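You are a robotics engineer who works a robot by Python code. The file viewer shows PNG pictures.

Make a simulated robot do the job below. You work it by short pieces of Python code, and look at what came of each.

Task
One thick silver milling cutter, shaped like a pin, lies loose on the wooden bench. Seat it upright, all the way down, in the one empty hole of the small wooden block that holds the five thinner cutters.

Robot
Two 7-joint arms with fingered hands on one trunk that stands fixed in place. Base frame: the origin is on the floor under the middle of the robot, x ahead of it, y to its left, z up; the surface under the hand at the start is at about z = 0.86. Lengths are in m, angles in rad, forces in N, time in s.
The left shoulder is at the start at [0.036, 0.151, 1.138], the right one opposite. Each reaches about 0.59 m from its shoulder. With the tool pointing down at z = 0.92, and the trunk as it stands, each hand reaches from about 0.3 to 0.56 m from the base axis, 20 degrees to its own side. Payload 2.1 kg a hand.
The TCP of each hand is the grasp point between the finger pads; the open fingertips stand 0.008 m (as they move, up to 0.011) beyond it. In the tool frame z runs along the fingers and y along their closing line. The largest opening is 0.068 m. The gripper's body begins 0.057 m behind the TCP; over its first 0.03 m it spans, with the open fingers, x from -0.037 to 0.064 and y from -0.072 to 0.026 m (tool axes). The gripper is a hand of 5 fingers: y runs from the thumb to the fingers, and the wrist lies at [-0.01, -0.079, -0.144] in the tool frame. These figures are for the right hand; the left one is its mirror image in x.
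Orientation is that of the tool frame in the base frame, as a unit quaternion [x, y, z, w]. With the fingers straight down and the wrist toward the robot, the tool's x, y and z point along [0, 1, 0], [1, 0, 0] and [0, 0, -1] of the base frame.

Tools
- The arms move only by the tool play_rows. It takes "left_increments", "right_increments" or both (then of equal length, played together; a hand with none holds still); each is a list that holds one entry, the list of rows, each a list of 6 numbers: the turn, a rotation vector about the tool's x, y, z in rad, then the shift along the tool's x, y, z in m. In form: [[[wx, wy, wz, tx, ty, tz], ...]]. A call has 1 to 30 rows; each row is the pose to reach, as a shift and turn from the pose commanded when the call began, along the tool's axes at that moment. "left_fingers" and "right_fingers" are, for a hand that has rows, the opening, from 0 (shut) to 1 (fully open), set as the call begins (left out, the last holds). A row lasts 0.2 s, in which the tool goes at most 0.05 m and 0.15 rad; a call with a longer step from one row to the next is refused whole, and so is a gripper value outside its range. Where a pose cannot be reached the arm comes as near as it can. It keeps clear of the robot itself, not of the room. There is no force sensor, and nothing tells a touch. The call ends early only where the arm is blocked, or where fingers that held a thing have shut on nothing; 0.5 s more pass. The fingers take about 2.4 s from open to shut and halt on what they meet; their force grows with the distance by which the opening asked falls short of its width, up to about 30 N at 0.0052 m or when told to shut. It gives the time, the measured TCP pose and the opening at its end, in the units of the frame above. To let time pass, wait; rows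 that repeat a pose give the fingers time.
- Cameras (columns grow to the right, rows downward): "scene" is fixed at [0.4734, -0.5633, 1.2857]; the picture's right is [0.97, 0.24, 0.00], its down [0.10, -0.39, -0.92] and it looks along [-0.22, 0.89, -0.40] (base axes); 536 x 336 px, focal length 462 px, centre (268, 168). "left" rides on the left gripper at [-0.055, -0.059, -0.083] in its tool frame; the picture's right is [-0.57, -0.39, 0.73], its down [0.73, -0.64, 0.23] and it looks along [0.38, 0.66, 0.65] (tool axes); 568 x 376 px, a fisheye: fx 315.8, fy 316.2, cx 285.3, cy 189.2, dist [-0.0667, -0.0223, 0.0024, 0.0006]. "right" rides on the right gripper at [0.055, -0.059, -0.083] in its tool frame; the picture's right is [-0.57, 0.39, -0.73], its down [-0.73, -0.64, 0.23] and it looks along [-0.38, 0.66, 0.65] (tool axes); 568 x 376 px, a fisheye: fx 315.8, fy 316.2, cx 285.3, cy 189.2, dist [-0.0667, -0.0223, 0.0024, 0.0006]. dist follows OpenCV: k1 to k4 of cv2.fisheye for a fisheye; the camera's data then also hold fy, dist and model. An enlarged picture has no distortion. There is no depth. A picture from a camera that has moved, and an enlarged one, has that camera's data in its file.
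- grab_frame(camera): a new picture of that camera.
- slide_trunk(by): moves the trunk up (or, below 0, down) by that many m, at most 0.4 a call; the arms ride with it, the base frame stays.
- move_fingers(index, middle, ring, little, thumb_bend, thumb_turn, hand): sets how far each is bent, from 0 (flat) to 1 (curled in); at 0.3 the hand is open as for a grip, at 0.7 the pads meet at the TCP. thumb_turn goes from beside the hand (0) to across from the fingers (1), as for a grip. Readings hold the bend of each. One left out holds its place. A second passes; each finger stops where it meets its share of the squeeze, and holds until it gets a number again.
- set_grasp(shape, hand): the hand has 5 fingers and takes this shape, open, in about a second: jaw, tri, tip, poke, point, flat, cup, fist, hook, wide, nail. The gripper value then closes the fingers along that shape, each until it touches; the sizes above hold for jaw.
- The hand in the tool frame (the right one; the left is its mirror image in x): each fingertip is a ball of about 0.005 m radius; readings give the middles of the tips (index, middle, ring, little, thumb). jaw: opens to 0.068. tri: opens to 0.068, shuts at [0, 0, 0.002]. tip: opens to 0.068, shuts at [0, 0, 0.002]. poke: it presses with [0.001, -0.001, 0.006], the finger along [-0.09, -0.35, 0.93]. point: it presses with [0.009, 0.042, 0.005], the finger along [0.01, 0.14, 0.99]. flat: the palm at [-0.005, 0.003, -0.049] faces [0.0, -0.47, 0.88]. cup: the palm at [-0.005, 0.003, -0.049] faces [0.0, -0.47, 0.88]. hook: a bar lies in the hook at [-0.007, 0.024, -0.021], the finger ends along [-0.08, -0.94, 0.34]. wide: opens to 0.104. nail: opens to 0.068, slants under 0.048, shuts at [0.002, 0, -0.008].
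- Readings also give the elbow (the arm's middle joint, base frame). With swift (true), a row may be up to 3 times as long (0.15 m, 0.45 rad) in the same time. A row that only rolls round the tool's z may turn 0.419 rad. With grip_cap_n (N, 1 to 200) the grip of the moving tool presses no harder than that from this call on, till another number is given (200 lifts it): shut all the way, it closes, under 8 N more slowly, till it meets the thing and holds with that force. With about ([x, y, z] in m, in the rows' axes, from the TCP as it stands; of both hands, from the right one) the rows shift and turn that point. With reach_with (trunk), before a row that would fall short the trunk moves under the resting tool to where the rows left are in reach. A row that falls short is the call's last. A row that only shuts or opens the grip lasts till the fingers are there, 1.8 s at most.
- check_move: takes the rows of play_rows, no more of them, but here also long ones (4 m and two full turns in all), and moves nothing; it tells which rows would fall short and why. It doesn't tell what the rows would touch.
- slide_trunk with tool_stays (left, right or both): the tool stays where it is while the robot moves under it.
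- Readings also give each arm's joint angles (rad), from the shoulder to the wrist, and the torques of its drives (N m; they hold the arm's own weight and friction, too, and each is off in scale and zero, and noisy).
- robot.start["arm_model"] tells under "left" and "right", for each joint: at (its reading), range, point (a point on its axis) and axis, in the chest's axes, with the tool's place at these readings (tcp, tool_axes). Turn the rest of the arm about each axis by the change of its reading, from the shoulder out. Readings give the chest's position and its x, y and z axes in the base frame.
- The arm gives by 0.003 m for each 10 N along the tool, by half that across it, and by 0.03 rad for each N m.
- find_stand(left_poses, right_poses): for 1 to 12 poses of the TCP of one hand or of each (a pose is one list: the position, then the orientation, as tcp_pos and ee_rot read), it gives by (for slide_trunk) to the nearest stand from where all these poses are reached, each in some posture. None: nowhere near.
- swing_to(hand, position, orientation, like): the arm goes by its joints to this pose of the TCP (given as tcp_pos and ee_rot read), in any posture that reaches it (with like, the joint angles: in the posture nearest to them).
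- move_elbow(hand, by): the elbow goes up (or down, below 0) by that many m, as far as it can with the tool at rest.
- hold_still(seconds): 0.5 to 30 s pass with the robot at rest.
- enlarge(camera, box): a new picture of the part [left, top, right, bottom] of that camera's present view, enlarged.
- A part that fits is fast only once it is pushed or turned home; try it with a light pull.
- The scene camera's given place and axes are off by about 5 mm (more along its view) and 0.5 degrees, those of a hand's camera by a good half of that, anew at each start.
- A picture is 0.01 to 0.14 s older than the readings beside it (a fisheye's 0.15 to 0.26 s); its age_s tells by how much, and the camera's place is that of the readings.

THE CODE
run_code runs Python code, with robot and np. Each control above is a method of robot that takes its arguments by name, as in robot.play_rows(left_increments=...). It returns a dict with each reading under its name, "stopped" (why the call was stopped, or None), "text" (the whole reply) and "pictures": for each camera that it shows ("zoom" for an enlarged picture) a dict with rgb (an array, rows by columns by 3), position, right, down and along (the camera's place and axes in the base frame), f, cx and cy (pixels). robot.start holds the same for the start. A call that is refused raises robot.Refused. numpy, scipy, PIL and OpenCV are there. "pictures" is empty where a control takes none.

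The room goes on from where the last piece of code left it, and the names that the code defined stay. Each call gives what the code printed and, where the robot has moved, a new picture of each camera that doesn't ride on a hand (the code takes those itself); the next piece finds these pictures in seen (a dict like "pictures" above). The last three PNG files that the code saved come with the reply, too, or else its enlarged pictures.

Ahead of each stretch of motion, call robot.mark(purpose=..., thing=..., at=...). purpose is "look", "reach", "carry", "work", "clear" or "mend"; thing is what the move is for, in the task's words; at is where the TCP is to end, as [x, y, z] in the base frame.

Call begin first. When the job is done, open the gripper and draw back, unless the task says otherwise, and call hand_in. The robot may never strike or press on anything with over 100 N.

Request:
begin()

```text
The code runs in /workdir/runs/start0.
clock: 0.0
left_tcp_pos: [0.3205, 0.2645, 1.1457]
left_ee_rot: [0.706, 0.708, -0.001, -0.001]
left_width: 0.0677
left_shape: jaw
left_bend: [0.3, 0.3, 0.3, 0.3, 0.3, 0.97]
left_fingertips: [[-0.0039, 0.0389, 0.0018], [0.007, 0.0388, 0.0036], [0.0178, 0.0388, -0.0001], [0.0283, 0.0365, -0.0126], [0.0, -0.0391, 0.0005]]
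left_joint angles: [1.281, 1.082, -0.276, 1.937, 1.278, -2.018, 0.504]
left_joint torques: [3.75, 1.4, 1.36, 0.0, -0.07, 0.15, -0.02]
left_elbow: [0.1485, 0.3405, 1.1257]
right_tcp_pos: [0.4272, 0.0073, 1.1749]
right_ee_rot: [0.707, 0.707, 0.0, 0.0]
right_width: 0.068
right_shape: jaw
right_bend: [0.3, 0.3, 0.3, 0.3, 0.3, 0.97]
right_fingertips: [[0.0039, 0.0384, 0.0021], [-0.0067, 0.0385, 0.0024], [-0.0172, 0.0388, -0.0005], [-0.0273, 0.0373, -0.012], [-0.0002, -0.0392, 0.0013]]
right_joint angles: [2.016, 0.112, -1.267, 1.096, -1.939, 1.677, -2.218]
right_joint torques: [9.4, 0.15, 0.69, -0.8, -0.24, -0.14, -0.17]
right_elbow: [0.2381, -0.1505, 1.2291]
trunk travel left (down, up): [-0.379, 0.525]
chest position: [0.0218, 0.0024, 1.1393]
chest axes: [[0.9971, 0.0003, -0.0758], [-0.0004, 1.0, -0.0017], [0.0758, 0.0017, 0.9971]]
at 0 s; pictures: scene
```

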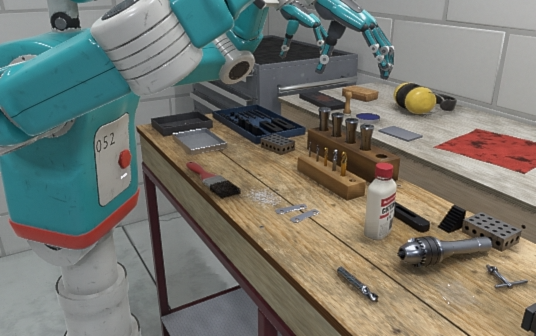

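```python
from PIL import Image
import json
print(robot.start.keys())
print(robot.start["arm_model"])
def save(p,name,scale=1):
    im=Image.fromarray(np.asarray(p['rgb']).astype(np.uint8))
    if scale!=1: im=im.resize((int(im.width*scale),int(im.height*scale)),Image.LANCZOS)
    im.save(name)
def meta(p): return {k:v for k,v in p.items() if k!='rgb'}
s=robot.grab_frame(camera='scene')['pictures']['scene']; print(meta(s)); save(s,'s.png',2)
r=robot.grab_frame(camera='right')['pictures']['right']; print(meta(r)); save(r,'r.png',2)
l=robot.grab_frame(camera='left')['pictures']['left']; print(meta(l)); save(l,'l.png',2)
```

```text
dict_keys(['stopped', 'text', 'clock', 'left_tcp_pos', 'left_ee_rot', 'left_width', 'left_shape', 'left_bend', 'left_fingertips', 'left_joint angles', 'left_joint torques', 'left_elbow', 'right_tcp_pos', 'right_ee_rot', 'right_width', 'right_shape', 'right_bend', 'right_fingertips', 'right_joint angles', 'right_joint torques', 'right_elbow', 'trunk travel left (down, up)', 'chest position', 'chest axes', 'pictures', 'arm_model'])
{'left': {'at': [1.28142, 1.08158, -0.27559, 1.93749, 1.27688, -2.01708, 0.5037], 'range': [[-1.15192, 2.96706], [-0.40143, 2.56563], [-2.56563, 2.56563], [0.03491, 2.51327], [-2.86234, 2.86234], [-2.00713, 2.00713], [-3.00197, 3.00197]], 'point': [[0.0149, 0.0897, 0.0001], [0.0149, 0.1489, 0.0002], [0.0445, 0.2068, -0.0083], [0.1261, 0.3385, -0.0066], [0.1611, 0.33, 0.0527], [0.203, 0.27, 0.1686], [0.2395, 0.2702, 0.1274]], 'axis': [[0.0001, -1.0, -0.0017], [0.2811, -0.0016, 0.9597], [-0.4509, -0.883, 0.1306], [0.7387, -0.4513, -0.5007], [-0.306, 0.4373, -0.8456], [-0.3609, -0.8752, -0.322], [-0.6626, -0.0024, 0.749]], 'slides': [False, False, False, False, False, False, False], 'tcp': [0.2933, 0.2605, 0.0314], 'tool_axes':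 [[-0.0007, 1.0, 0.0026], [0.9969, 0.0005, 0.0784], [0.0784, 0.0026, -0.9969]]}, 'right': {'at': [2.01673, 0.11222, -1.26728, 1.09659, -1.93906, 1.67744, -2.21919], 'range': [[-1.15192, 2.96706], [-0.40143, 2.56563], [-2.56563, 2.56563], [0.03491, 2.51327], [-2.86234, 2.86234], [-2.00713, 2.00713], [-3.00197, 3.00197]], 'point': [[0.0149, -0.0936, -0.0002], [0.015, -0.1528, -0.0003], [0.0736, -0.1602, 0.0281], [0.2095, -0.1534, 0.1022], [0.2545, -0.1158, 0.1392], [0.3063, -0.0073, 0.205], [0.3428, -0.0072, 0.1638]], 'axis': [[0.0001, -1.0, -0.0017], [0.4352, 0.0016, -0.9003], [0.8947, -0.1127, 0.4323], [-0.4455, -0.2984, 0.8441], [0.3783, 0.7917, 0.4796], [-0.5967, 0.6047, -0.5275], [0.6634, 0.0018, -0.7483]], 'slides': [False, False, False, False, False, False, False], 'tcp': [0.3967, 0.003, 0.0679], 'tool_axes': [[-0.0004, 1.0, 0.0021], [0.9968, 0.0002, 0.0795], [0.0795, 0.0021, -0.9968]]}}
{'position': array([ 0.4734, -0.5633,  1.2857]), 'right': array([0.9698, 0.2439, 0.    ]), 'down': array([ 0.0972, -0.3864, -0.9172]), 'along': array([-0.2237,  0.8895, -0.3985]), 'f': 461.6, 'cx': 268.0, 'cy': 168.0, 'age_s': 0.117}
{'position': array([0.367 , 0.0623, 1.2577]), 'right': array([ 0.388 , -0.5655,  0.7279]), 'down': array([-0.6404, -0.7334, -0.2285]), 'along': array([ 0.6629, -0.3775, -0.6465]), 'f': 315.8, 'cx': 285.3, 'cy': 189.2, 'fy': 316.2, 'dist': array([-0.0667, -0.0223,  0.0024,  0.0006]), 'model': 'fisheye', 'age_s': 0.153}
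{'position': array([0.2626, 0.2085, 1.2296]), 'right': array([-0.3865, -0.5663, -0.728 ]), 'down': array([-0.6408,  0.7326, -0.2296]), 'along': array([ 0.6633,  0.3777, -0.646 ]), 'f': 315.8, 'cx': 285.3, 'cy': 189.2, 'fy': 316.2, 'dist': array([-0.0667, -0.0223,  0.0024,  0.0006]), 'model': 'fisheye', 'age_s': 0.192}
at 0 s; pictures: s.png, r.png, l.png
```

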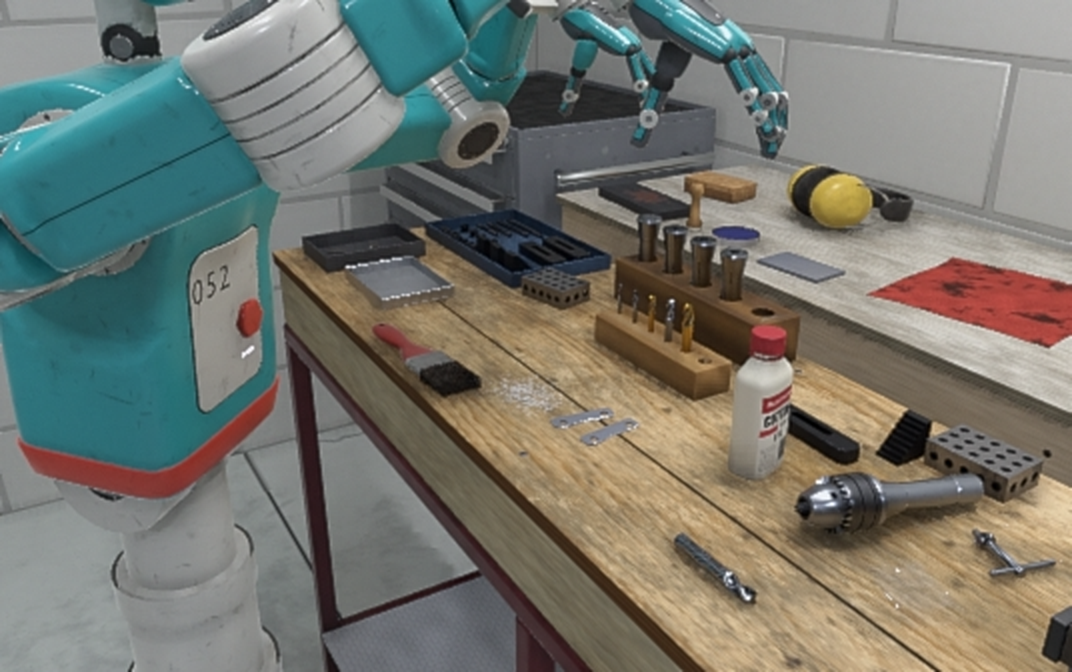

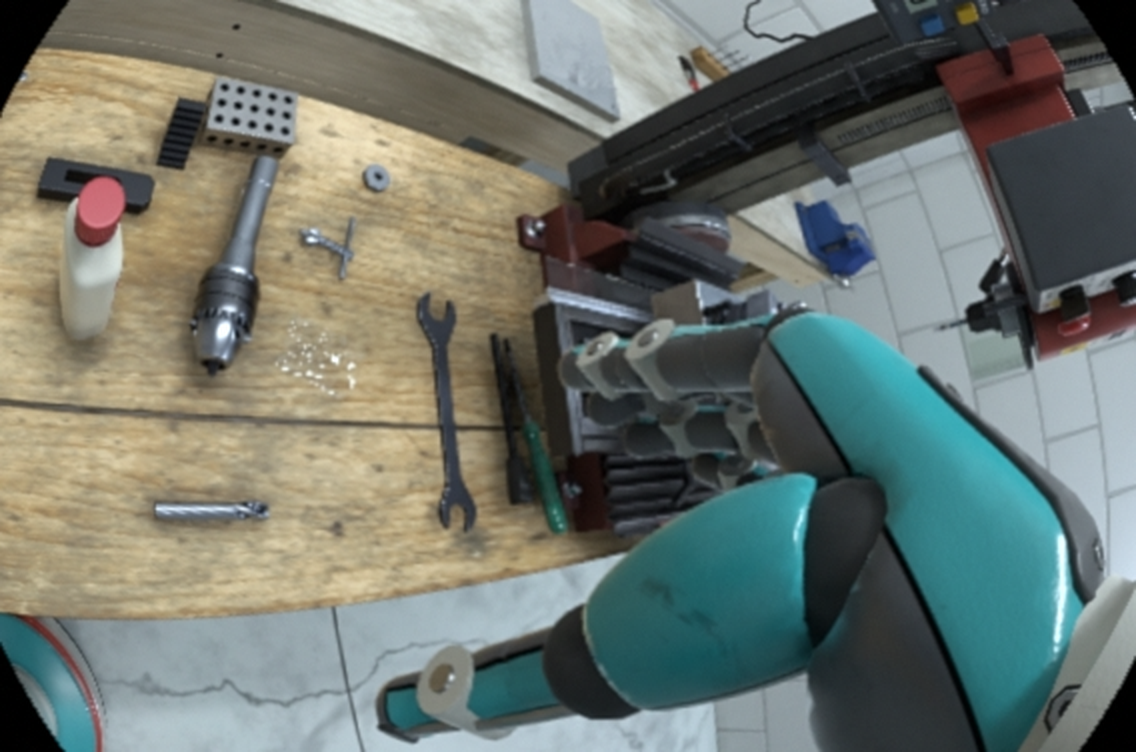

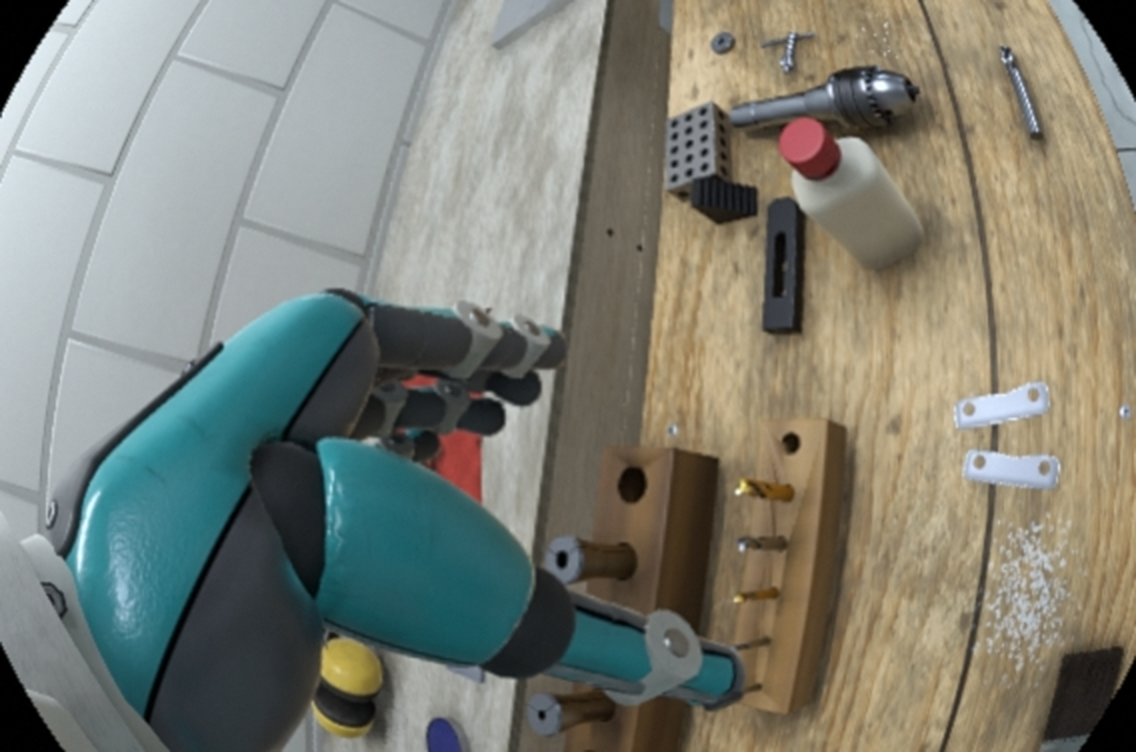

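```python
def zoom(cam,box,name):
    p=robot.enlarge(camera=cam,box=box)['pictures']['zoom']; save(p,name); print(name,p['rgb'].shape,meta(p)); return p
zs_c=zoom('scene',[320,255,400,311],'zs_c.png')
zr_c=zoom('right',[62,226,152,286],'zr_c.png')
zl_c=zoom('left',[466,15,556,75],'zl_c.png')
```

```text
zs_c.png (336, 536, 3) {'position': array([ 0.4734, -0.5633,  1.2857]), 'right': array([0.9698, 0.2439, 0.    ]), 'down': array([ 0.0972, -0.3864, -0.9172]), 'along': array([-0.2237,  0.8895, -0.3985]), 'f': 2769.5, 'cx': -284.0, 'cy': -522.0, 'age_s': 0.117}
zr_c.png (568, 568, 3) {'position': array([0.367 , 0.0623, 1.2577]), 'right': array([ 0.388 , -0.5655,  0.7279]), 'down': array([-0.6404, -0.7334, -0.2285]), 'along': array([ 0.6629, -0.3775, -0.6465]), 'f': 1107.4, 'cx': 1075.4, 'cy': -19.0, 'age_s': 0.153}
zl_c.png (568, 568, 3) {'position': array([0.2626, 0.2085, 1.2296]), 'right': array([-0.3865, -0.5663, -0.728 ]), 'down': array([-0.6408,  0.7326, -0.2296]), 'along': array([ 0.6633,  0.3777, -0.646 ]), 'f': 335.7, 'cx': -152.1, 'cy': 719.7, 'age_s': 0.192}
at 0 s; pictures: zs_c.png, zr_c.png, zl_c.png
```

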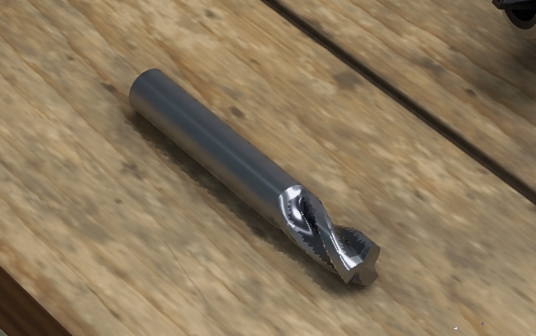

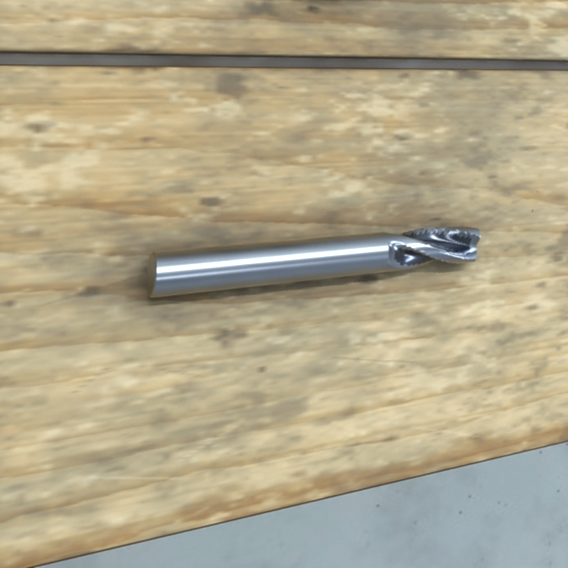

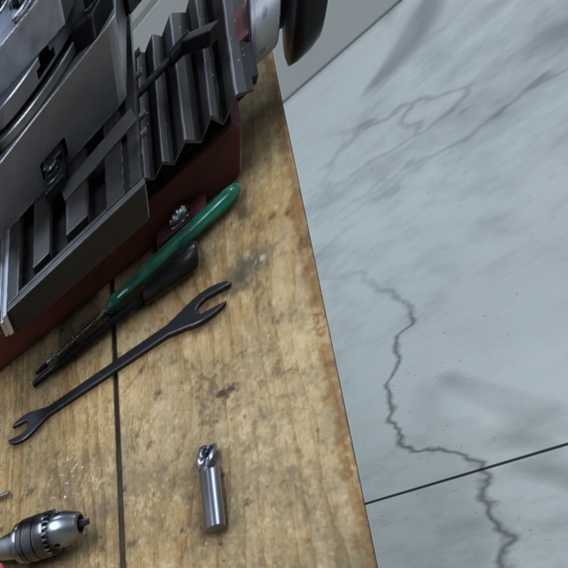

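```python
zs_b=zoom('scene',[285,130,405,205],'zs_b.png')
zl_b=zoom('left',[350,195,440,255],'zl_b.png')
zl_b2=zoom('left',[280,195,500,365],'zl_b2.png')
```

```text
zs_b.png (336, 536, 3) {'position': array([ 0.4734, -0.5633,  1.2857]), 'right': array([0.9698, 0.2439, 0.    ]), 'down': array([ 0.0972, -0.3864, -0.9172]), 'along': array([-0.2237,  0.8895, -0.3985]), 'f': 2061.7, 'cx': -75.9, 'cy': 170.2, 'age_s': 0.117}
zl_b.png (568, 568, 3) {'position': array([0.2626, 0.2085, 1.2296]), 'right': array([-0.3865, -0.5663, -0.728 ]), 'down': array([-0.6408,  0.7326, -0.2296]), 'along': array([ 0.6633,  0.3777, -0.646 ]), 'f': 1629.9, 'cx': -339.5, 'cy': 75.9, 'age_s': 0.192}
zl_b2.png (568, 568, 3) {'position': array([0.2626, 0.2085, 1.2296]), 'right': array([-0.3865, -0.5663, -0.728 ]), 'down': array([-0.6408,  0.7326, -0.2296]), 'along': array([ 0.6633,  0.3777, -0.646 ]), 'f': 514.7, 'cx': 9.7, 'cy': 50.9, 'age_s': 0.192}
at 0 s; pictures: zs_b.png, zl_b.png, zl_b2.png
```

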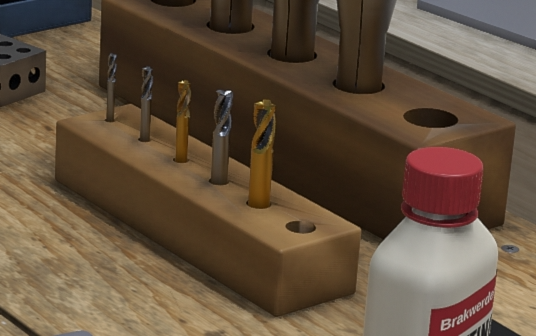

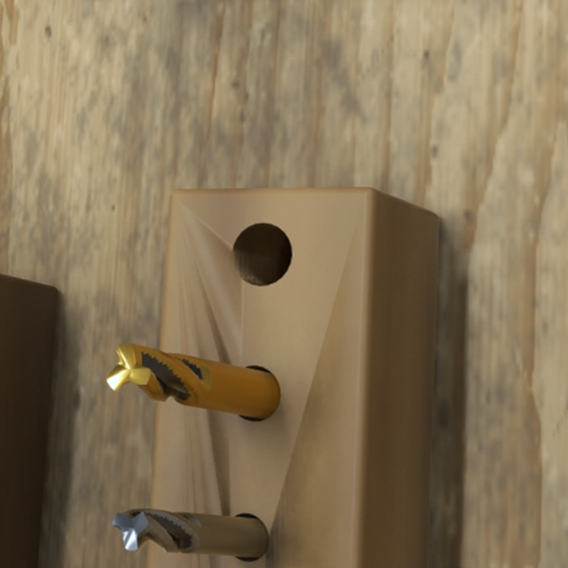

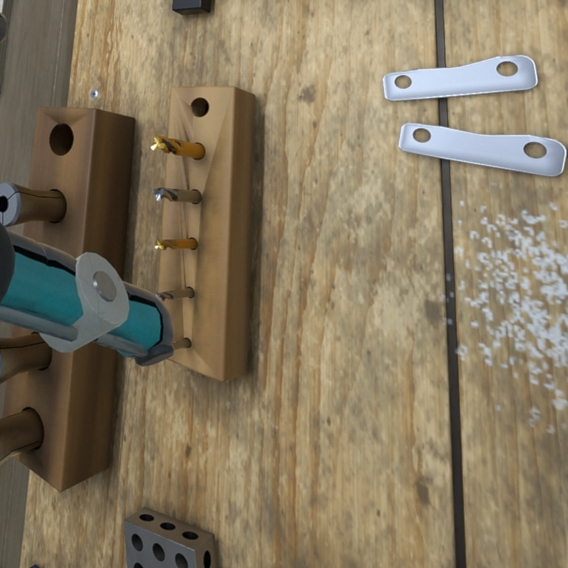

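```python
import cv2
from scipy.spatial.transform import Rotation as Rot
np.set_printoptions(precision=4,suppress=True,linewidth=160)
def ray(p,u,v):
    if p.get('model')=='fisheye':
        K=np.array([[p['f'],0,p['cx']],[0,p['fy'],p['cy']],[0,0,1.]])
        x,y=cv2.fisheye.undistortPoints(np.array([[[u,v]]],float),K,np.array(p['dist'],float))[0,0]
    else:
        x=(u-p['cx'])/p['f']; y=(v-p['cy'])/p.get('fy',p['f'])
    d=x*np.array(p['right'])+y*np.array(p['down'])+np.array(p['along'])
    return np.array(p['position'],float),d/np.linalg.norm(d)
def proj(p,X):
    d=np.array(X)-p['position']; c=np.array([d@p['right'],d@p['down'],d@p['along']])
    if p.get('model')=='fisheye':
        r=np.hypot(c[0],c[1]); th=np.arctan2(r,c[2]); k=p['dist']
        td=th*(1+k[0]*th**2+k[1]*th**4+k[2]*th**6+k[3]*th**8)
        return np.array([p['cx']+p['f']*td*c[0]/r,p['cy']+p['fy']*td*c[1]/r])
    return np.array([p['cx']+p['f']*c[0]/c[2],p['cy']+p['f']*c[1]/c[2]])
def tri(*obs):
    A=np.zeros((3,3));b=np.zeros(3);rs=[]
    for p,u,v in obs:
        o,d=ray(p,u,v);M=np.eye(3)-np.outer(d,d);A+=M;b+=M@o;rs.append((o,M))
    X=np.linalg.solve(A,b)
    return X,[round(float(np.linalg.norm(M@(X-o))),4) for o,M in rs]
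def onz(p,u,v,z):
    o,d=ray(p,u,v);return o+d*(z-o[2])/d[2]
print('hole',tri((zs_b,300,227),(zl_b,262.5,254)))
print('gold base',tri((zs_b,259,204),(zl_b,254,393)))
print('gold tip',tri((zs_b,264,102),(zl_b,128,368)))
print('corner top near',tri((zs_b,279,256),(zl_b,373,188)))
print('corner bottom near',tri((zs_b,278,315),(zl_b,439,216)))
print('corner top far',tri((zs_b,360,229),(zl_b,173,189)))
print('shank end',tri((zs_c,146,88),(zr_c,153,276),(zl_c,216,527)))
print('tip end',tri((zs_c,363,267),(zr_c,478,245),(zl_c,207,449)))
print('shank end',tri((zs_c,146,88),(zr_c,153,276)))
print('tip end',tri((zs_c,363,267),(zr_c,478,245)))
print('cap',tri((zs_b,444,161),(r,50.5,101),(l,401,70.5)))
for z in (0.86,0.866,0.87):
    print(z,onz(zs_c,146,88,z),onz(zr_c,153,276,z),onz(zs_c,363,267,z),onz(zr_c,478,245,z))
```

```text
hole (array([0.4296, 0.3   , 0.8877]), [0.0029, 0.0029])
gold base (array([0.4086, 0.3224, 0.887 ]), [0.0032, 0.0032])
gold tip (array([0.408 , 0.3226, 0.938 ]), [0.0028, 0.0028])
corner top near (array([0.4232, 0.2727, 0.8856]), [0.0024, 0.0024])
corner bottom near (array([0.4232, 0.2726, 0.8555]), [0.0041, 0.0041])
corner top far (array([0.4565, 0.3058, 0.8873]), [0.0025, 0.0025])
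shank end (array([0.4284, 0.0284, 0.8647]), [0.0087, 0.0112, 0.0045])
tip end (array([ 0.4854, -0.0294,  0.8639]), [0.0075, 0.0099, 0.0037])
shank end (array([0.4276, 0.0326, 0.8588]), [0.0093, 0.0093])
tip end (array([ 0.485 , -0.0269,  0.8597]), [0.0083, 0.0083])
cap (array([0.4817, 0.1639, 0.985 ]), [0.0073, 0.01, 0.0045])
0.86 [0.4367 0.0338 0.86  ] [0.4182 0.0315 0.86  ] [ 0.4931 -0.0237  0.86  ] [ 0.4764 -0.0276  0.86  ]
0.866 [0.4373 0.0254 0.866 ] [0.4174 0.0319 0.866 ] [ 0.4928 -0.0313  0.866 ] [ 0.4748 -0.0263  0.866 ]
0.87 [0.4376 0.0197 0.87  ] [0.4169 0.0322 0.87  ] [ 0.4926 -0.0363  0.87  ] [ 0.4737 -0.0254  0.87  ]
at 0 s; pictures: none, as the robot has not moved
```

```python
def Rxyz(x,y,z): return Rot.from_matrix(np.array([x,y,z]).T)
udir=np.array([0.70,-0.714,0]);udir/=np.linalg.norm(udir)
def pickR(a,b=0,u=None):
    u=udir if u is None else u
    x=-u;z=np.array([0,0,-1.]);y=np.cross(z,x)
    # a>0: index side (-x, left hand) goes down
    return Rxyz(x,y,z)*Rot.from_rotvec([-np.radians(b),0,0])*Rot.from_rotvec([0,np.radians(a),0])
def placeR(a,h):
    h=np.radians(h);x=np.array([0,0,-1.]);z=np.array([np.cos(h),np.sin(h),0]);y=np.cross(z,x)
    return Rxyz(x,y,z)*Rot.from_rotvec([0,np.radians(a),0])
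print(pickR(20).as_matrix(),placeR(20,45).as_matrix(),pickR(20).inv().apply(udir),placeR(20,45).inv().apply([0,0,1]))
for a in (-20,0,10,20,30):
    P=[0.468,-0.012,0.868]+list(pickR(a).as_quat())
    print('pick L',a,robot.find_stand(left_poses=[P])['text'])
    print('pick R',a,robot.find_stand(right_poses=[P])['text'])
    for h in (20,45,60):
        Q=[0.43,0.30,0.93]+list(placeR(a,h).as_quat())
        print('  place L',a,h,robot.find_stand(left_poses=[Q])['text'])
```

```text
[[-0.6579  0.7141 -0.2394]
 [ 0.671   0.7001  0.2442]
 [ 0.342   0.     -0.9397]] [[-0.2418 -0.7071  0.6645]
 [-0.2418  0.7071  0.6645]
 [-0.9397 -0.     -0.342 ]] [-0.9397 -0.     -0.342 ] [-0.9397 -0.     -0.342 ]
pick L -20 by: -0.1
pick R -20 by: -0.2
  place L -20 20 by: -0.1
  place L -20 45 by: -0.2
  place L -20 60 by: -0.3
pick L 0 by: None
pick R 0 by: -0.2
  place L 0 20 by: -0.1
  place L 0 45 by: -0.2
  place L 0 60 by: -0.3
pick L 10 by: None
pick R 10 by: -0.2
  place L 10 20 by: -0.1
  place L 10 45 by: -0.2
  place L 10 60 by: -0.2
pick L 20 by: None
pick R 20 by: -0.2
  place L 20 20 by: 0.0
  place L 20 45 by: -0.2
  place L 20 60 by: -0.2
pick L 30 by: None
pick R 30 by: None
  place L 30 20 by: 0.0
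  place L 30 45 by: -0.2
  place L 30 60 by: -0.2
at 0 s; pictures: scene
```

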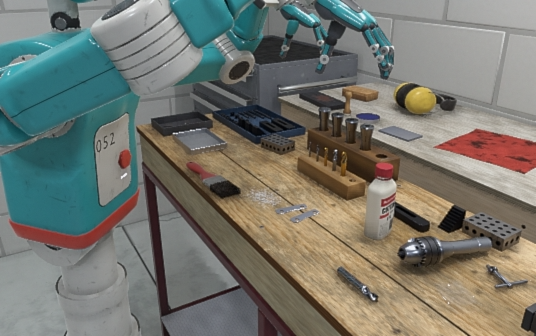

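```python
from scipy.optimize import least_squares
AM=robot.start['arm_model']
def fk(side,q,full=False):
    m=AM[side];R=np.eye(3);t=np.zeros(3);pts=[]
    for i in range(7):
        p=np.array(m['point'][i]);ax=np.array(m['axis'][i]);ax=ax/np.linalg.norm(ax)
        pts.append(R@p+t)
        Ri=cv2.Rodrigues(ax*(q[i]-m['at'][i]))[0]
        t=t+R@(p-Ri@p);R=R@Ri
    P=R@np.array(m['tcp'])+t;Rt=R@np.array(m['tool_axes']).T
    return (P,Rt,pts) if full else (P,Rt)
st=robot.start
def rows_for(st,side,poses):
    p0=np.array(st[side+'_tcp_pos']);R0=Rot.from_quat(st[side+'_ee_rot'])
    return [list(map(float,np.r_[(R0.inv()*R).as_rotvec(),R0.inv().apply(np.array(p)-p0)])) for p,R in poses]
cen=np.array([0.452,0.001,0.868])
for s_ in (0.0,0.02):
  for a in (-10,0,10,20):
    out=[]
    for b in (0,5,10,15,20,30):
        P=list(cen+s_*udir)+list(pickR(a,b).as_quat())
        out.append(robot.find_stand(left_poses=[P])['by'])
    print(s_,a,out)
print(robot.check_move(left_increments=[rows_for(st,'left',[(cen+0.02*udir,pickR(0))])])['text'])
print(robot.check_move(left_increments=[rows_for(st,'left',[([0.43,0.3,0.93],placeR(10,45))])])['text'])
```

```text
0.0 -10 [-0.1, -0.1, -0.1, -0.2, -0.2, -0.2]
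0.0 0 [-0.1, -0.1, -0.1, -0.1, -0.2, -0.2]
0.0 10 [None, None, None, None, -0.2, -0.2]
0.0 20 [None, None, None, None, None, None]
0.02 -10 [-0.1, -0.1, -0.1, -0.1, -0.2, -0.2]
0.02 0 [None, None, None, None, -0.2, -0.2]
0.02 10 [None, None, None, None, None, None]
0.02 20 [None, None, None, None, None, None]
left hand would fall short: row 1 (row 1: joint 2 at its end (1 is at the shoulder); short by 0.022 m and 0.035 rad; the last pose is in reach with the trunk moved by -0.1 m; with reach_with the robot looks for a place from which the rows are in reach)
left fingertips at the last pose, as now bent (base frame): [[0.495, 0.009, 0.867], [0.488, 0.017, 0.866], [0.48, 0.025, 0.869], [0.472, 0.031, 0.881], [0.437, -0.042, 0.868]]
every row is in reach
left fingertips at the last pose, as now bent (base frame): [[0.405, 0.327, 0.935], [0.403, 0.327, 0.924], [0.4, 0.324, 0.913], [0.392, 0.313, 0.906], [0.458, 0.272, 0.931]]
at 0 s; pictures: scene
```

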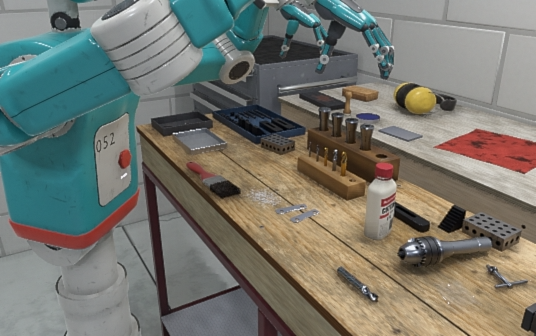

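```python
def chk(side,poses,st_=None):
    t=robot.check_move(**{side+'_increments':[rows_for(st_ or st,side,poses)]})
    return t['text'].split('\n')[0]
for s_ in (0.0,0.01,0.02):
  for a in (0,5,10,15,20):
    print(s_,a,chk('left',[(cen+s_*udir,pickR(a))])[40:230])
for a in (0,10,20):
  for h in (20,30,45,55):
    print(a,h,chk('left',[([0.43,0.3,0.97],placeR(a,h)),([0.43,0.3,0.925],placeR(a,h))])[:230])
print(robot.check_move(left_increments=[rows_for(st,'left',[([0.43,0.3,0.93],placeR(10,45))])]).keys())
```

```text
0.0 0 
0.0 5 : joint 2 at its end (1 is at the shoulder); short by 0.013 m and 0.017 rad; the last pose is in reach with the trunk moved by -0.05 m; with reach_with the robot looks for a place from which
0.0 10 : joint 2 at its end (1 is at the shoulder); short by 0.025 m and 0.052 rad; the last pose is in reach with the trunk moved by -0.1 m; with reach_with the robot looks for a place from which 
0.0 15 : the arm is stretched; short by 0.038 m and 0.07 rad; no clear posture reaches the last pose from here; it does with the tool turned by [-0.367, -0.367, 0.0] rad about the base axes; with r
0.0 20 : the arm is stretched; short by 0.047 m and 0.087 rad; no clear posture reaches the last pose from here; with reach_with the robot looks for a place from which the rows are in reach)
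0.01 0 : the arm is stretched; short by 0.012 m and 0.017 rad; the last pose is in reach with the trunk moved by -0.05 m; with reach_with the robot looks for a place from which the rows are in reac
0.01 5 : the arm is stretched; short by 0.024 m and 0.035 rad; the last pose is in reach with the trunk moved by -0.1 m; with reach_with the robot looks for a place from which the rows are in reach
0.01 10 : the arm is stretched; short by 0.035 m and 0.07 rad; the last pose is in reach with the trunk moved by -0.15 m; with reach_with the robot looks for a place from which the rows are in reach
0.01 15 : joint 2 at its end (1 is at the shoulder); short by 0.046 m and 0.087 rad; no clear posture reaches the last pose from here; with reach_with the robot looks for a place from which the rows
0.01 20 : joint 2 at its end (1 is at the shoulder); short by 0.056 m and 0.105 rad; no clear posture reaches the last pose from here; with reach_with the robot looks for a place from which the rows
0.02 0 : joint 2 at its end (1 is at the shoulder); short by 0.022 m and 0.035 rad; the last pose is in reach with the trunk moved by -0.1 m; with reach_with the robot looks for a place from which 
0.02 5 : the arm is stretched; short by 0.033 m and 0.052 rad; the last pose is in reach with the trunk moved by -0.15 m; with reach_with the robot looks for a place from which the rows are in reac
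0.02 10 : joint 2 at its end (1 is at the shoulder); short by 0.044 m and 0.087 rad; no clear posture reaches the last pose from here; with reach_with the robot looks for a place from which the rows
0.02 15 : joint 2 at its end (1 is at the shoulder); short by 0.054 m and 0.105 rad; no clear posture reaches the last pose from here; with reach_with the robot looks for a place from which the rows
0.02 20 : the arm is stretched; short by 0.066 m and 0.122 rad; no clear posture reaches the last pose from here; with reach_with the robot looks for a place from which the rows are in reach)
0 20 left hand would fall short: row 2 (row 2: joint 7 at its end (1 is at the shoulder); short by 0.013 m and 0.0 rad; another posture of the arm reaches the last pose; with reach_with the robot looks for a place from which the rows a
0 30 left hand would fall short: row 2 (row 2: joint 7 at its end (1 is at the shoulder); short by 0.026 m and 0.0 rad; another posture of the arm reaches the last pose; with reach_with the robot looks for a place from which the rows a
0 45 left hand would fall short: row 2 (row 2: joint 7 at its end (1 is at the shoulder); short by 0.045 m and 0.035 rad; another posture of the arm reaches the last pose; with reach_with the robot looks for a place from which the rows
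0 55 left hand would fall short: row 1, 2 (row 1: joint 7 at its end (1 is at the shoulder); short by 0.009 m and 0.122 rad; the last pose is in reach with the trunk moved by -0.1 m; with reach_with the robot looks for a place from whi
10 20 every row is in reach
10 30 every row is in reach
10 45 left hand would fall short: row 2 (row 2: joint 7 at its end (1 is at the shoulder); short by 0.007 m and 0.0 rad; another posture of the arm reaches the last pose; with reach_with the robot looks for a place from which the rows a
10 55 left hand would fall short: row 2 (row 2: joint 7 at its end (1 is at the shoulder); short by 0.04 m and 0.0 rad; another posture of the arm reaches the last pose; with reach_with the robot looks for a place from which the rows ar
20 20 every row is in reach
20 30 every row is in reach
20 45 every row is in reach
20 55 every row is in reach
dict_keys(['stopped', 'text', 'every row is in reach', 'left fingertips at the last pose, as now bent (base frame)', 'pictures'])
at 0 s; pictures: scene
```

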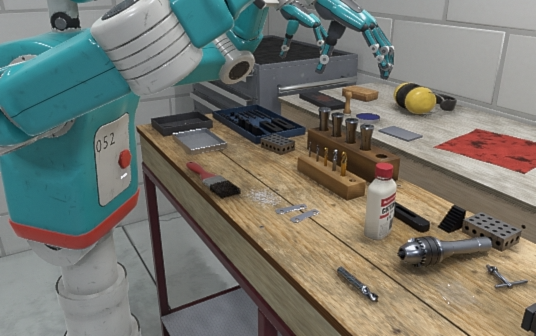

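```python
for uv in [(137,126),(200,190),(345,335)]: print(onz(s,*uv,0.857))
for uv in [(20,308),(165,303),(310,277)]: print(onz(r,*uv,0.857))
z1=zoom('scene',[0,100,376,336],'z1.png')
z2=zoom('right',[0,270,110,376],'z2.png')
z3=zoom('scene',[260,0,410,94],'z3.png')
for side in('left','right'):
    R=Rot.from_quat(st[side+'_ee_rot'])
    for t in st[side+'_fingertips']: print(side,proj(z3,R.apply(t)+st[side+'_tcp_pos']))
for z in (0.4,0.6,0.8,0.9,1.0): print(z,proj(s,[0,0,z]),proj(s,[0.1,0,z]))
```

```text
[-0.2175  0.6007  0.857 ]
[0.1225 0.2463 0.857 ]
[ 0.4577 -0.0993  0.857 ]
[0.2988 0.0551 0.857 ]
[ 0.4564 -0.1022  0.857 ]
[ 0.68   -0.3266  0.857 ]
z1.png (336, 536, 3) {'position': array([ 0.4734, -0.5633,  1.2857]), 'right': array([0.9698, 0.2439, 0.    ]), 'down': array([ 0.0972, -0.3864, -0.9172]), 'along': array([-0.2237,  0.8895, -0.3985]), 'f': 657.2, 'cx': 381.6, 'cy': 96.8, 'age_s': 0.117}
z2.png (568, 568, 3) {'position': array([0.367 , 0.0623, 1.2577]), 'right': array([ 0.388 , -0.5655,  0.7279]), 'down': array([-0.6404, -0.7334, -0.2285]), 'along': array([ 0.6629, -0.3775, -0.6465]), 'f': 308.7, 'cx': 661.9, 'cy': -94.3, 'age_s': 0.153}
z3.png (336, 536, 3) {'position': array([ 0.4734, -0.5633,  1.2857]), 'right': array([0.9698, 0.2439, 0.    ]), 'down': array([ 0.0972, -0.3864, -0.9172]), 'along': array([-0.2237,  0.8895, -0.3985]), 'f': 1649.4, 'cx': 28.6, 'cy': 600.3, 'age_s': 0.117}
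left [211.5991 196.9241]
left [214.3326 196.8835]
left [217.6932 185.8452]
left [217.2541 157.2685]
left [ 59.5503 186.103 ]
right [420.5978 247.8196]
right [419.7839 254.9973]
right [420.5048 252.5907]
right [418.0704 222.471 ]
right [191.1863 236.7589]
0.4 [113.2939 431.8544] [157.351  442.9357]
0.6 [ 99.2857 359.5455] [147.0709 369.7708]
0.8 [ 82.4882 272.8383] [134.6848 281.6182]
0.9 [ 72.7694 222.6709] [127.4889 230.4046]
1.0 [ 61.976  166.9564] [119.4719 173.347 ]
at 0 s; pictures: z1.png, z2.png, z3.png
```

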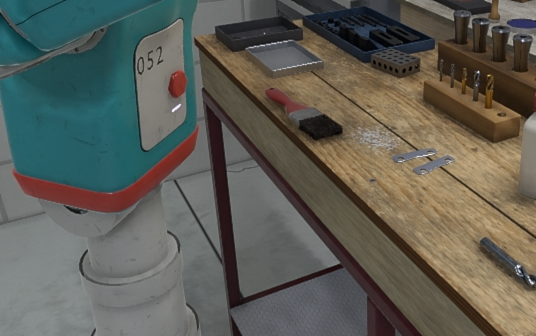

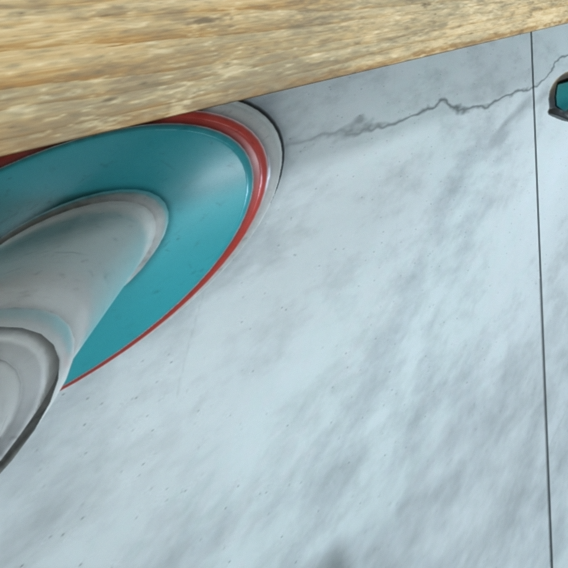

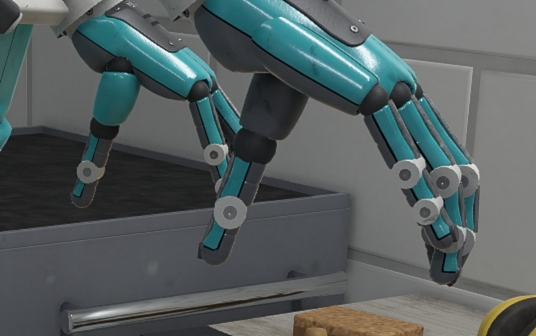

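```python
Cp=np.array(st['chest position']);CR=np.array(st['chest axes']).T
def fkb(side,q,Cp=Cp,CR=CR):
    P,R,pts=fk(side,q,True);return Cp+CR@P,CR@R,[Cp+CR@p for p in pts]
print(fkb('left',st['left_joint angles']))
def ik(side,p,R,q0,Cp=Cp,CR=CR,fix=None,bounds=True):
    rg=np.array(AM[side]['range']);q0=np.clip(q0,rg[:,0]+1e-3,rg[:,1]-1e-3)
    def f(q):
        P,Rt,_=fkb(side,q,Cp,CR)
        e=np.r_[(P-p)*5,Rot.from_matrix(Rt@R.as_matrix().T).as_rotvec(),1e-3*(q-q0)]
        if fix: e=np.r_[e,0.3*(q[fix[0]]-fix[1])]
        return e
    o=least_squares(f,q0,bounds=(rg[:,0],rg[:,1]) if bounds else (-9,9))
    return o.x,np.linalg.norm(o.fun[:6])
q0=np.array(st['left_joint angles'])
for dz in (0,-0.05,-0.1):
  for a,h in ((0,45),(10,45)):
    print('dz',dz,'a',a,'h',h)
    for q3 in (-2,-1.5,-1,-0.5,0,0.5,1.0):
        q,e=ik('left',np.array([0.425,0.3,0.93]),placeR(a,h),np.array([1.2,0.3,q3,0.7,1.0,-1.5,2.8]),Cp+[0,0,dz],fix=(2,q3),bounds=False)
        print(q,round(e,4),fkb('left',q,Cp+[0,0,dz])[2][3])
print('pick')
for q3 in (-2,-1.5,-1,-0.5,0,0.5):
    q,e=ik('left',cen+0.01*udir,pickR(0),q0,Cp+[0,0,-0.1],fix=(2,q3),bounds=False);print(q,e,fkb('left',q,Cp+[0,0,-0.1])[2][3])
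```

```text
(array([0.3163, 0.2631, 1.1476]), array([[-0.0011,  1.    ,  0.0003],
       [ 1.    ,  0.0011,  0.0007],
       [ 0.0007,  0.0003, -1.    ]]), [array([0.0366, 0.0921, 1.1381]), array([0.0366, 0.1513, 1.1381]), array([0.0654, 0.2092, 1.1273]), array([0.1468, 0.341 , 1.1226]), array([0.1863, 0.3326, 1.179 ]), array([0.237 , 0.2728, 1.2915]), array([0.2702, 0.273 , 1.2475])])
dz 0 a 0 h 45
[ 1.233   0.332  -2.      0.8065  0.3436 -1.872   3.8497] 0.0 [0.2288 0.2008 1.0434]
[ 1.0486  0.3636 -1.5     0.8067 -0.1485 -1.8907  3.6508] 0.0 [0.2143 0.2055 1.0204]
[ 0.8698  0.3074 -1.      0.8069 -0.6354 -1.8173  3.4659] 0.0 [0.1999 0.1972 0.9982]
[ 0.7374  0.1692 -0.5     0.8071 -1.1199 -1.6603  3.3338] 0.0 [0.1884 0.1762 0.981 ]
[ 0.6879 -0.0243 -0.      0.8072 -1.6089 -1.4491  3.2896] 0.0 [0.1836 0.146  0.9746]
[ 0.7374 -0.217   0.5     0.8072 -2.1104 -1.2433  3.3522] 0.0 [0.1875 0.1162 0.9821]
[ 0.8697 -0.3536  1.      0.807  -2.6276 -1.1025  3.5085] 0.0 [0.1983 0.0957 0.9998]
dz 0 a 10 h 45
[ 1.3213  0.4149 -2.      0.9917  0.465  -1.8754  3.7615] 0.0 [0.2318 0.2184 1.0622]
[ 1.0972  0.452  -1.5     0.9919 -0.0066 -1.9264  3.532 ] 0.0 [0.215  0.2241 1.0321]
[ 0.8795  0.3858 -1.      0.992  -0.484  -1.8714  3.3004] 0.0 [0.1982 0.2138 1.0027]
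[ 0.7159  0.2176 -0.5     0.9922 -0.9668 -1.7067  3.1108] 0.0 [0.1841 0.1867 0.9789]
[ 0.6538 -0.0253 -0.      0.9923 -1.4513 -1.4537  3.0153] 0.0 [0.1779 0.1458 0.9697]
[ 0.7159 -0.2667  0.5     0.9922 -1.9405 -1.187   3.0498] 0.0 [0.1829 0.1055 0.9805]
[ 0.8795 -0.4322  1.      0.9922 -2.4498 -0.989   3.2103] 0.0 [0.196  0.0792 1.0048]
dz -0.05 a 0 h 45
[ 1.4026  0.4768 -2.      1.1322  0.3529 -2.028   3.7948] 0.0 [0.2329 0.2312 1.0294]
[ 1.1495  0.5174 -1.5     1.1324 -0.1387 -2.0543  3.5229] 0.0 [0.2157 0.2375 0.994 ]
[ 0.9032  0.4445 -1.      1.1326 -0.6213 -1.9619  3.2687] 0.0 [0.1984 0.2261 0.9593]
[ 0.7155  0.2545 -0.5     1.1327 -1.0978 -1.7498  3.079 ] 0.0 [0.1832 0.1946 0.93  ]
[ 0.6431 -0.028  -0.      1.1328 -1.5774 -1.4439  3.0066] 0.0 [0.1761 0.1452 0.9182]
[ 0.7155 -0.3084  0.5     1.1328 -2.0737 -1.142   3.088 ] 0.0 [0.1816 0.0966 0.9321]
[ 0.9031 -0.4946  1.      1.1327 -2.5988 -0.9439  3.3071] 0.0 [0.1955 0.0664 0.9619]
dz -0.05 a 10 h 45
[ 1.4816  0.5247 -2.      1.2373  0.4891 -1.9991  3.7066] 0.0 [0.2329 0.2409 1.0457]
[ 1.2076  0.5674 -1.5     1.2375  0.0212 -2.0643  3.4297] 0.0 [0.2167 0.2475 1.0065]
[ 0.9405  0.4904 -1.      1.2376 -0.4591 -2.0072  3.1438] 0.0 [0.2003 0.2355 0.9678]
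[ 0.7348  0.2849 -0.5     1.2378 -0.9472 -1.8112  2.9002] 0.0 [0.1853 0.2011 0.934 ]
[ 0.6543 -0.0287 -0.      1.2378 -1.4297 -1.4874  2.7702] 0.0 [0.178  0.1451 0.9198]
[ 0.7347 -0.3395  0.5     1.2378 -1.9065 -1.1434  2.8047] 0.0 [0.1835 0.0901 0.9364]
[ 0.9405 -0.5404  1.      1.2377 -2.4039 -0.8968  2.9951] 0.0 [0.1969 0.0572 0.9706]
dz -0.1 a 0 h 45
[ 1.5591  0.5628 -2.      1.3243  0.3678 -2.1178  3.7082] 0.0 [0.2321 0.2485 1.0113]
[ 1.2682  0.6072 -1.5     1.3245 -0.1236 -2.1505  3.3966] 0.0 [0.2177 0.2553 0.969 ]
[ 0.9844  0.5271 -1.      1.3246 -0.6054 -2.053   3.1023] 0.0 [0.2029 0.2428 0.927 ]
[ 0.7635  0.3092 -0.5     1.3248 -1.0788 -1.8137  2.8751] 0.0 [0.1889 0.2063 0.8893]
[ 0.6761 -0.0313 -0.      1.3248 -1.5518 -1.4474  2.7798] 0.0 [0.1816 0.1445 0.8729]
[ 0.7634 -0.3683  0.5     1.3248 -2.0406 -1.0822  2.8671] 0.0 [0.1866 0.084  0.8921]
[ 0.9843 -0.5805  1.      1.3248 -2.5668 -0.8498  3.1196] 0.0 [0.1988 0.0494 0.9302]
dz -0.1 a 10 h 45
[ 1.6366  0.5923 -2.      1.3877  0.5195 -2.0787  3.6244] 0.0 [0.2306 0.2542 1.0266]
[ 1.3337  0.6375 -1.5     1.3879  0.052  -2.1557  3.3207] 0.0 [0.2187 0.2611 0.982 ]
[ 1.0379  0.5556 -1.      1.3881 -0.436  -2.1023  2.9994] 0.0 [0.2063 0.2485 0.9376]
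[ 0.806   0.3292 -0.5     1.3882 -0.9341 -1.8911  2.7177] 0.0 [0.1943 0.2105 0.8967]
[ 0.7133 -0.0316 -0.      1.3882 -1.4182 -1.5205  2.563 ] 0.0 [0.1877 0.1445 0.8784]
[ 0.8059 -0.3883  0.5     1.3882 -1.8839 -1.1256  2.5955] 0.0 [0.1917 0.0799 0.8996]
[ 1.0378 -0.6085  1.      1.3881 -2.366  -0.8505  2.7981] 0.0 [0.202  0.044  0.9407]
pick
[ 1.7156 -0.2412 -2.      0.6458  1.324  -1.4283  1.721 ] 7.0042414582975365e-06 [0.2435 0.0768 1.0428]
[ 1.544  -0.2108 -1.5     0.6459  0.7955 -1.5888  1.6312] 9.724822369793284e-06 [0.2441 0.081  1.0195]
[ 1.3778 -0.2645 -1.      0.6461  0.2505 -1.681   1.4715] 1.1010274469289462e-05 [0.2384 0.0737 0.9977]
[ 1.2552 -0.3893 -0.5     0.6462 -0.3045 -1.6761  1.2864] 9.652656962445584e-06 [0.2279 0.0572 0.9842]
[ 1.2096 -0.5488 -0.      0.6462 -0.8296 -1.5804  1.1361] 6.747484028633137e-06 [0.2165 0.0374 0.983 ]
[ 1.2552 -0.6942  0.5     0.6461 -1.2941 -1.4387  1.057 ] 5.61313633921655e-06 [0.2077 0.0209 0.9925]
at 0 s; pictures: none, as the robot has not moved
```

```python
cen=np.array([0.448,0.0015,0.866])
for dz in (-0.08,-0.1,-0.12,-0.15):
  for a in (3,6):
    for zz in (0,0.08):
        q,e=ik('left',cen+0.018*udir+[0,0,zz],pickR(a),np.array([1.6,-0.2,-1.5,0.6,0.8,-1.6,1.6]),Cp+[0.003,0,dz],fix=(2,-1.5));print(dz,a,zz,q,round(e,4))
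from scipy.spatial.transform import Slerp
def ease(n):
    t=np.arange(1,n+1)/n; return 0.5*t+0.5*(3*t*t-2*t**3)
def line(p0,R0,p1,R1,n):
    sl=Slerp([0,1],Rot.concatenate([R0,R1]));p0=np.array(p0);p1=np.array(p1)
    return [(p0+(p1-p0)*t,sl(min(t,1))) for t in ease(n)]
def pose(st,side): return np.array(st[side+'_tcp_pos']),Rot.from_quat(st[side+'_ee_rot'])
pL,RL=pose(st,'left');pR,RR=pose(st,'right')
LP=line(pL,RL,cen+0.012*udir+[0,0,0.2],pickR(4),11)
RP=line(pR,RR,[0.31,-0.27,1.19],Rot.from_rotvec([0,0,np.radians(25)])*RR,9);RP+=[RP[-1]]*2
print(robot.check_move(left_increments=[rows_for(st,'left',LP)],right_increments=[rows_for(st,'right',RP)])['text'])
```

```text
-0.08 3 0 [ 1.4992 -0.4014 -1.5     0.2773  0.7616 -1.4655  1.5046] 0.0078
-0.08 3 0.08 [ 1.719  -0.4014 -1.5     0.2823  0.9037 -1.608   1.4038] 0.002
-0.08 6 0 [ 1.4994 -0.4014 -1.5001  0.2846  0.7562 -1.4951  1.4811] 0.0362
-0.08 6 0.08 [ 1.7171 -0.4014 -1.5001  0.2906  0.8939 -1.6354  1.3819] 0.0303
-0.1 3 0 [ 1.5539 -0.4014 -1.5     0.2831  0.7984 -1.5062  1.4803] 0.0009
-0.1 3 0.08 [ 1.7736 -0.4014 -1.5     0.2763  0.9361 -1.6355  1.3769] 0.0096
-0.1 6 0 [ 1.5535 -0.4014 -1.5001  0.2905  0.7919 -1.5351  1.4572] 0.0294
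-0.1 6 0.08 [ 1.7713 -0.4014 -1.5002  0.2851  0.9252 -1.6625  1.3553] 0.0377
-0.12 3 0 [ 1.6061 -0.3676 -1.5     0.3563  0.8329 -1.5667  1.4827] 0.0
-0.12 3 0.08 [ 1.8277 -0.4014 -1.5     0.2679  0.9667 -1.66    1.3494] 0.0207
-0.12 6 0 [ 1.608  -0.4014 -1.5001  0.2935  0.8269 -1.5718  1.4328] 0.0261
-0.12 6 0.08 [ 1.8249 -0.4014 -1.5002  0.2773  0.9548 -1.6867  1.328 ] 0.0486
-0.15 3 0 [ 1.6908 -0.3922 -1.5     0.3035  0.8868 -1.5992  1.4248] 0.0
-0.15 3 0.08 [ 1.9072 -0.4014 -1.5     0.2514  1.0086 -1.6916  1.3073] 0.044
-0.15 6 0 [ 1.6898 -0.4014 -1.5001  0.2924  0.8776 -1.6207  1.3949] 0.0279
-0.15 6 0.08 [ 1.9039 -0.4014 -1.5001  0.2616  0.9952 -1.7178  1.2862] 0.0715
right hand would fall short: row 9, 10, 11 (row 9: joint 7 at its end (1 is at the shoulder); short by 0.018 m and 0.035 rad; another posture of the arm reaches the last pose; with reach_with the robot looks for a place from which the rows are in reach)
left fingertips at the last pose, as now bent (base frame): [[0.485, 0.015, 1.065], [0.478, 0.024, 1.065], [0.47, 0.031, 1.069], [0.462, 0.037, 1.081], [0.427, -0.036, 1.066]]
right fingertips at the last pose, as now bent (base frame): [[0.341, -0.252, 1.188], [0.346, -0.262, 1.188], [0.351, -0.272, 1.191], [0.353, -0.282, 1.203], [0.273, -0.288, 1.189]]
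at 0 s; pictures: scene
```

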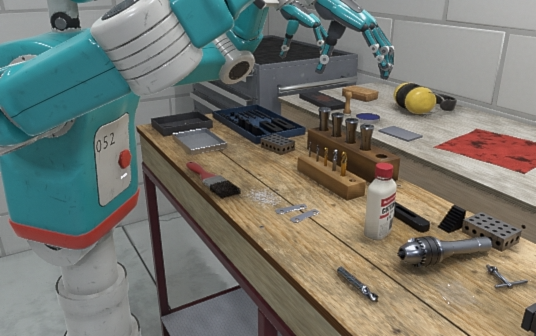

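```python
RP=line(pR,RR,[0.31,-0.27,1.19],Rot.from_rotvec([0,0,np.radians(8)])*RR,10);RP+=[RP[-1]]
c=robot.check_move(left_increments=[rows_for(st,'left',LP)],right_increments=[rows_for(st,'right',RP)]);print(c['text'][:200])
def show(st):
    print('stopped',st['stopped'],'t',st['clock'])
    for k in ('left_tcp_pos','left_ee_rot','left_width','left_bend','left_fingertips','left_joint angles','left_joint torques','left_elbow','right_tcp_pos','chest position','chest axes','trunk travel left (down, up)'): print(k,st.get(k))
if c['text'].startswith('every'):
    robot.mark(purpose='reach',thing='thick silver milling cutter',at=[0.46,-0.011,0.866])
    st=robot.set_grasp(shape='tri',hand='left')
    st=robot.play_rows(left_increments=[rows_for(st,'left',LP)],right_increments=[rows_for(st,'right',RP)],left_fingers=0.55)
    show(st)
    l1=robot.grab_frame(camera='left')['pictures']['left'];save(l1,'l1.png',2)
```

```text
every row is in reach
left fingertips at the last pose, as now bent (base frame): [[0.485, 0.015, 1.065], [0.478, 0.024, 1.065], [0.47, 0.031, 1.069], [0.462, 0.037, 1.081], [0.427, -0.036, 1.066]]
ri
stopped None t 3.8
left_tcp_pos [0.4584, -0.0062, 1.0668]
left_ee_rot [0.392, 0.919, 0.016, -0.032]
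left_width 0.0364
left_bend [0.48, 0.48, 0.95, 0.96, 0.5, 1.0]
left_fingertips [[-0.0061, 0.0227, 0.0033], [0.005, 0.0228, 0.0032], [0.0175, -0.0054, -0.0365], [0.024, -0.0054, -0.041], [-0.0002, -0.0236, 0.0017]]
left_joint angles [1.857, -0.41, -1.639, 0.229, 1.108, -1.651, 1.312]
left_joint torques [6.11, 0.31, 0.32, -0.23, -0.27, -0.07, 0.01]
left_elbow [0.2241, 0.0402, 1.177]
right_tcp_pos [0.3091, -0.2695, 1.1892]
chest position [0.0213, -0.0022, 1.1379]
chest axes [[0.9971, 0.0002, -0.076], [0.0, 1.0, 0.0021], [0.076, -0.0021, 0.9971]]
trunk travel left (down, up) [-0.379, 0.525]
at 4 s; pictures: scene, l1.png
```

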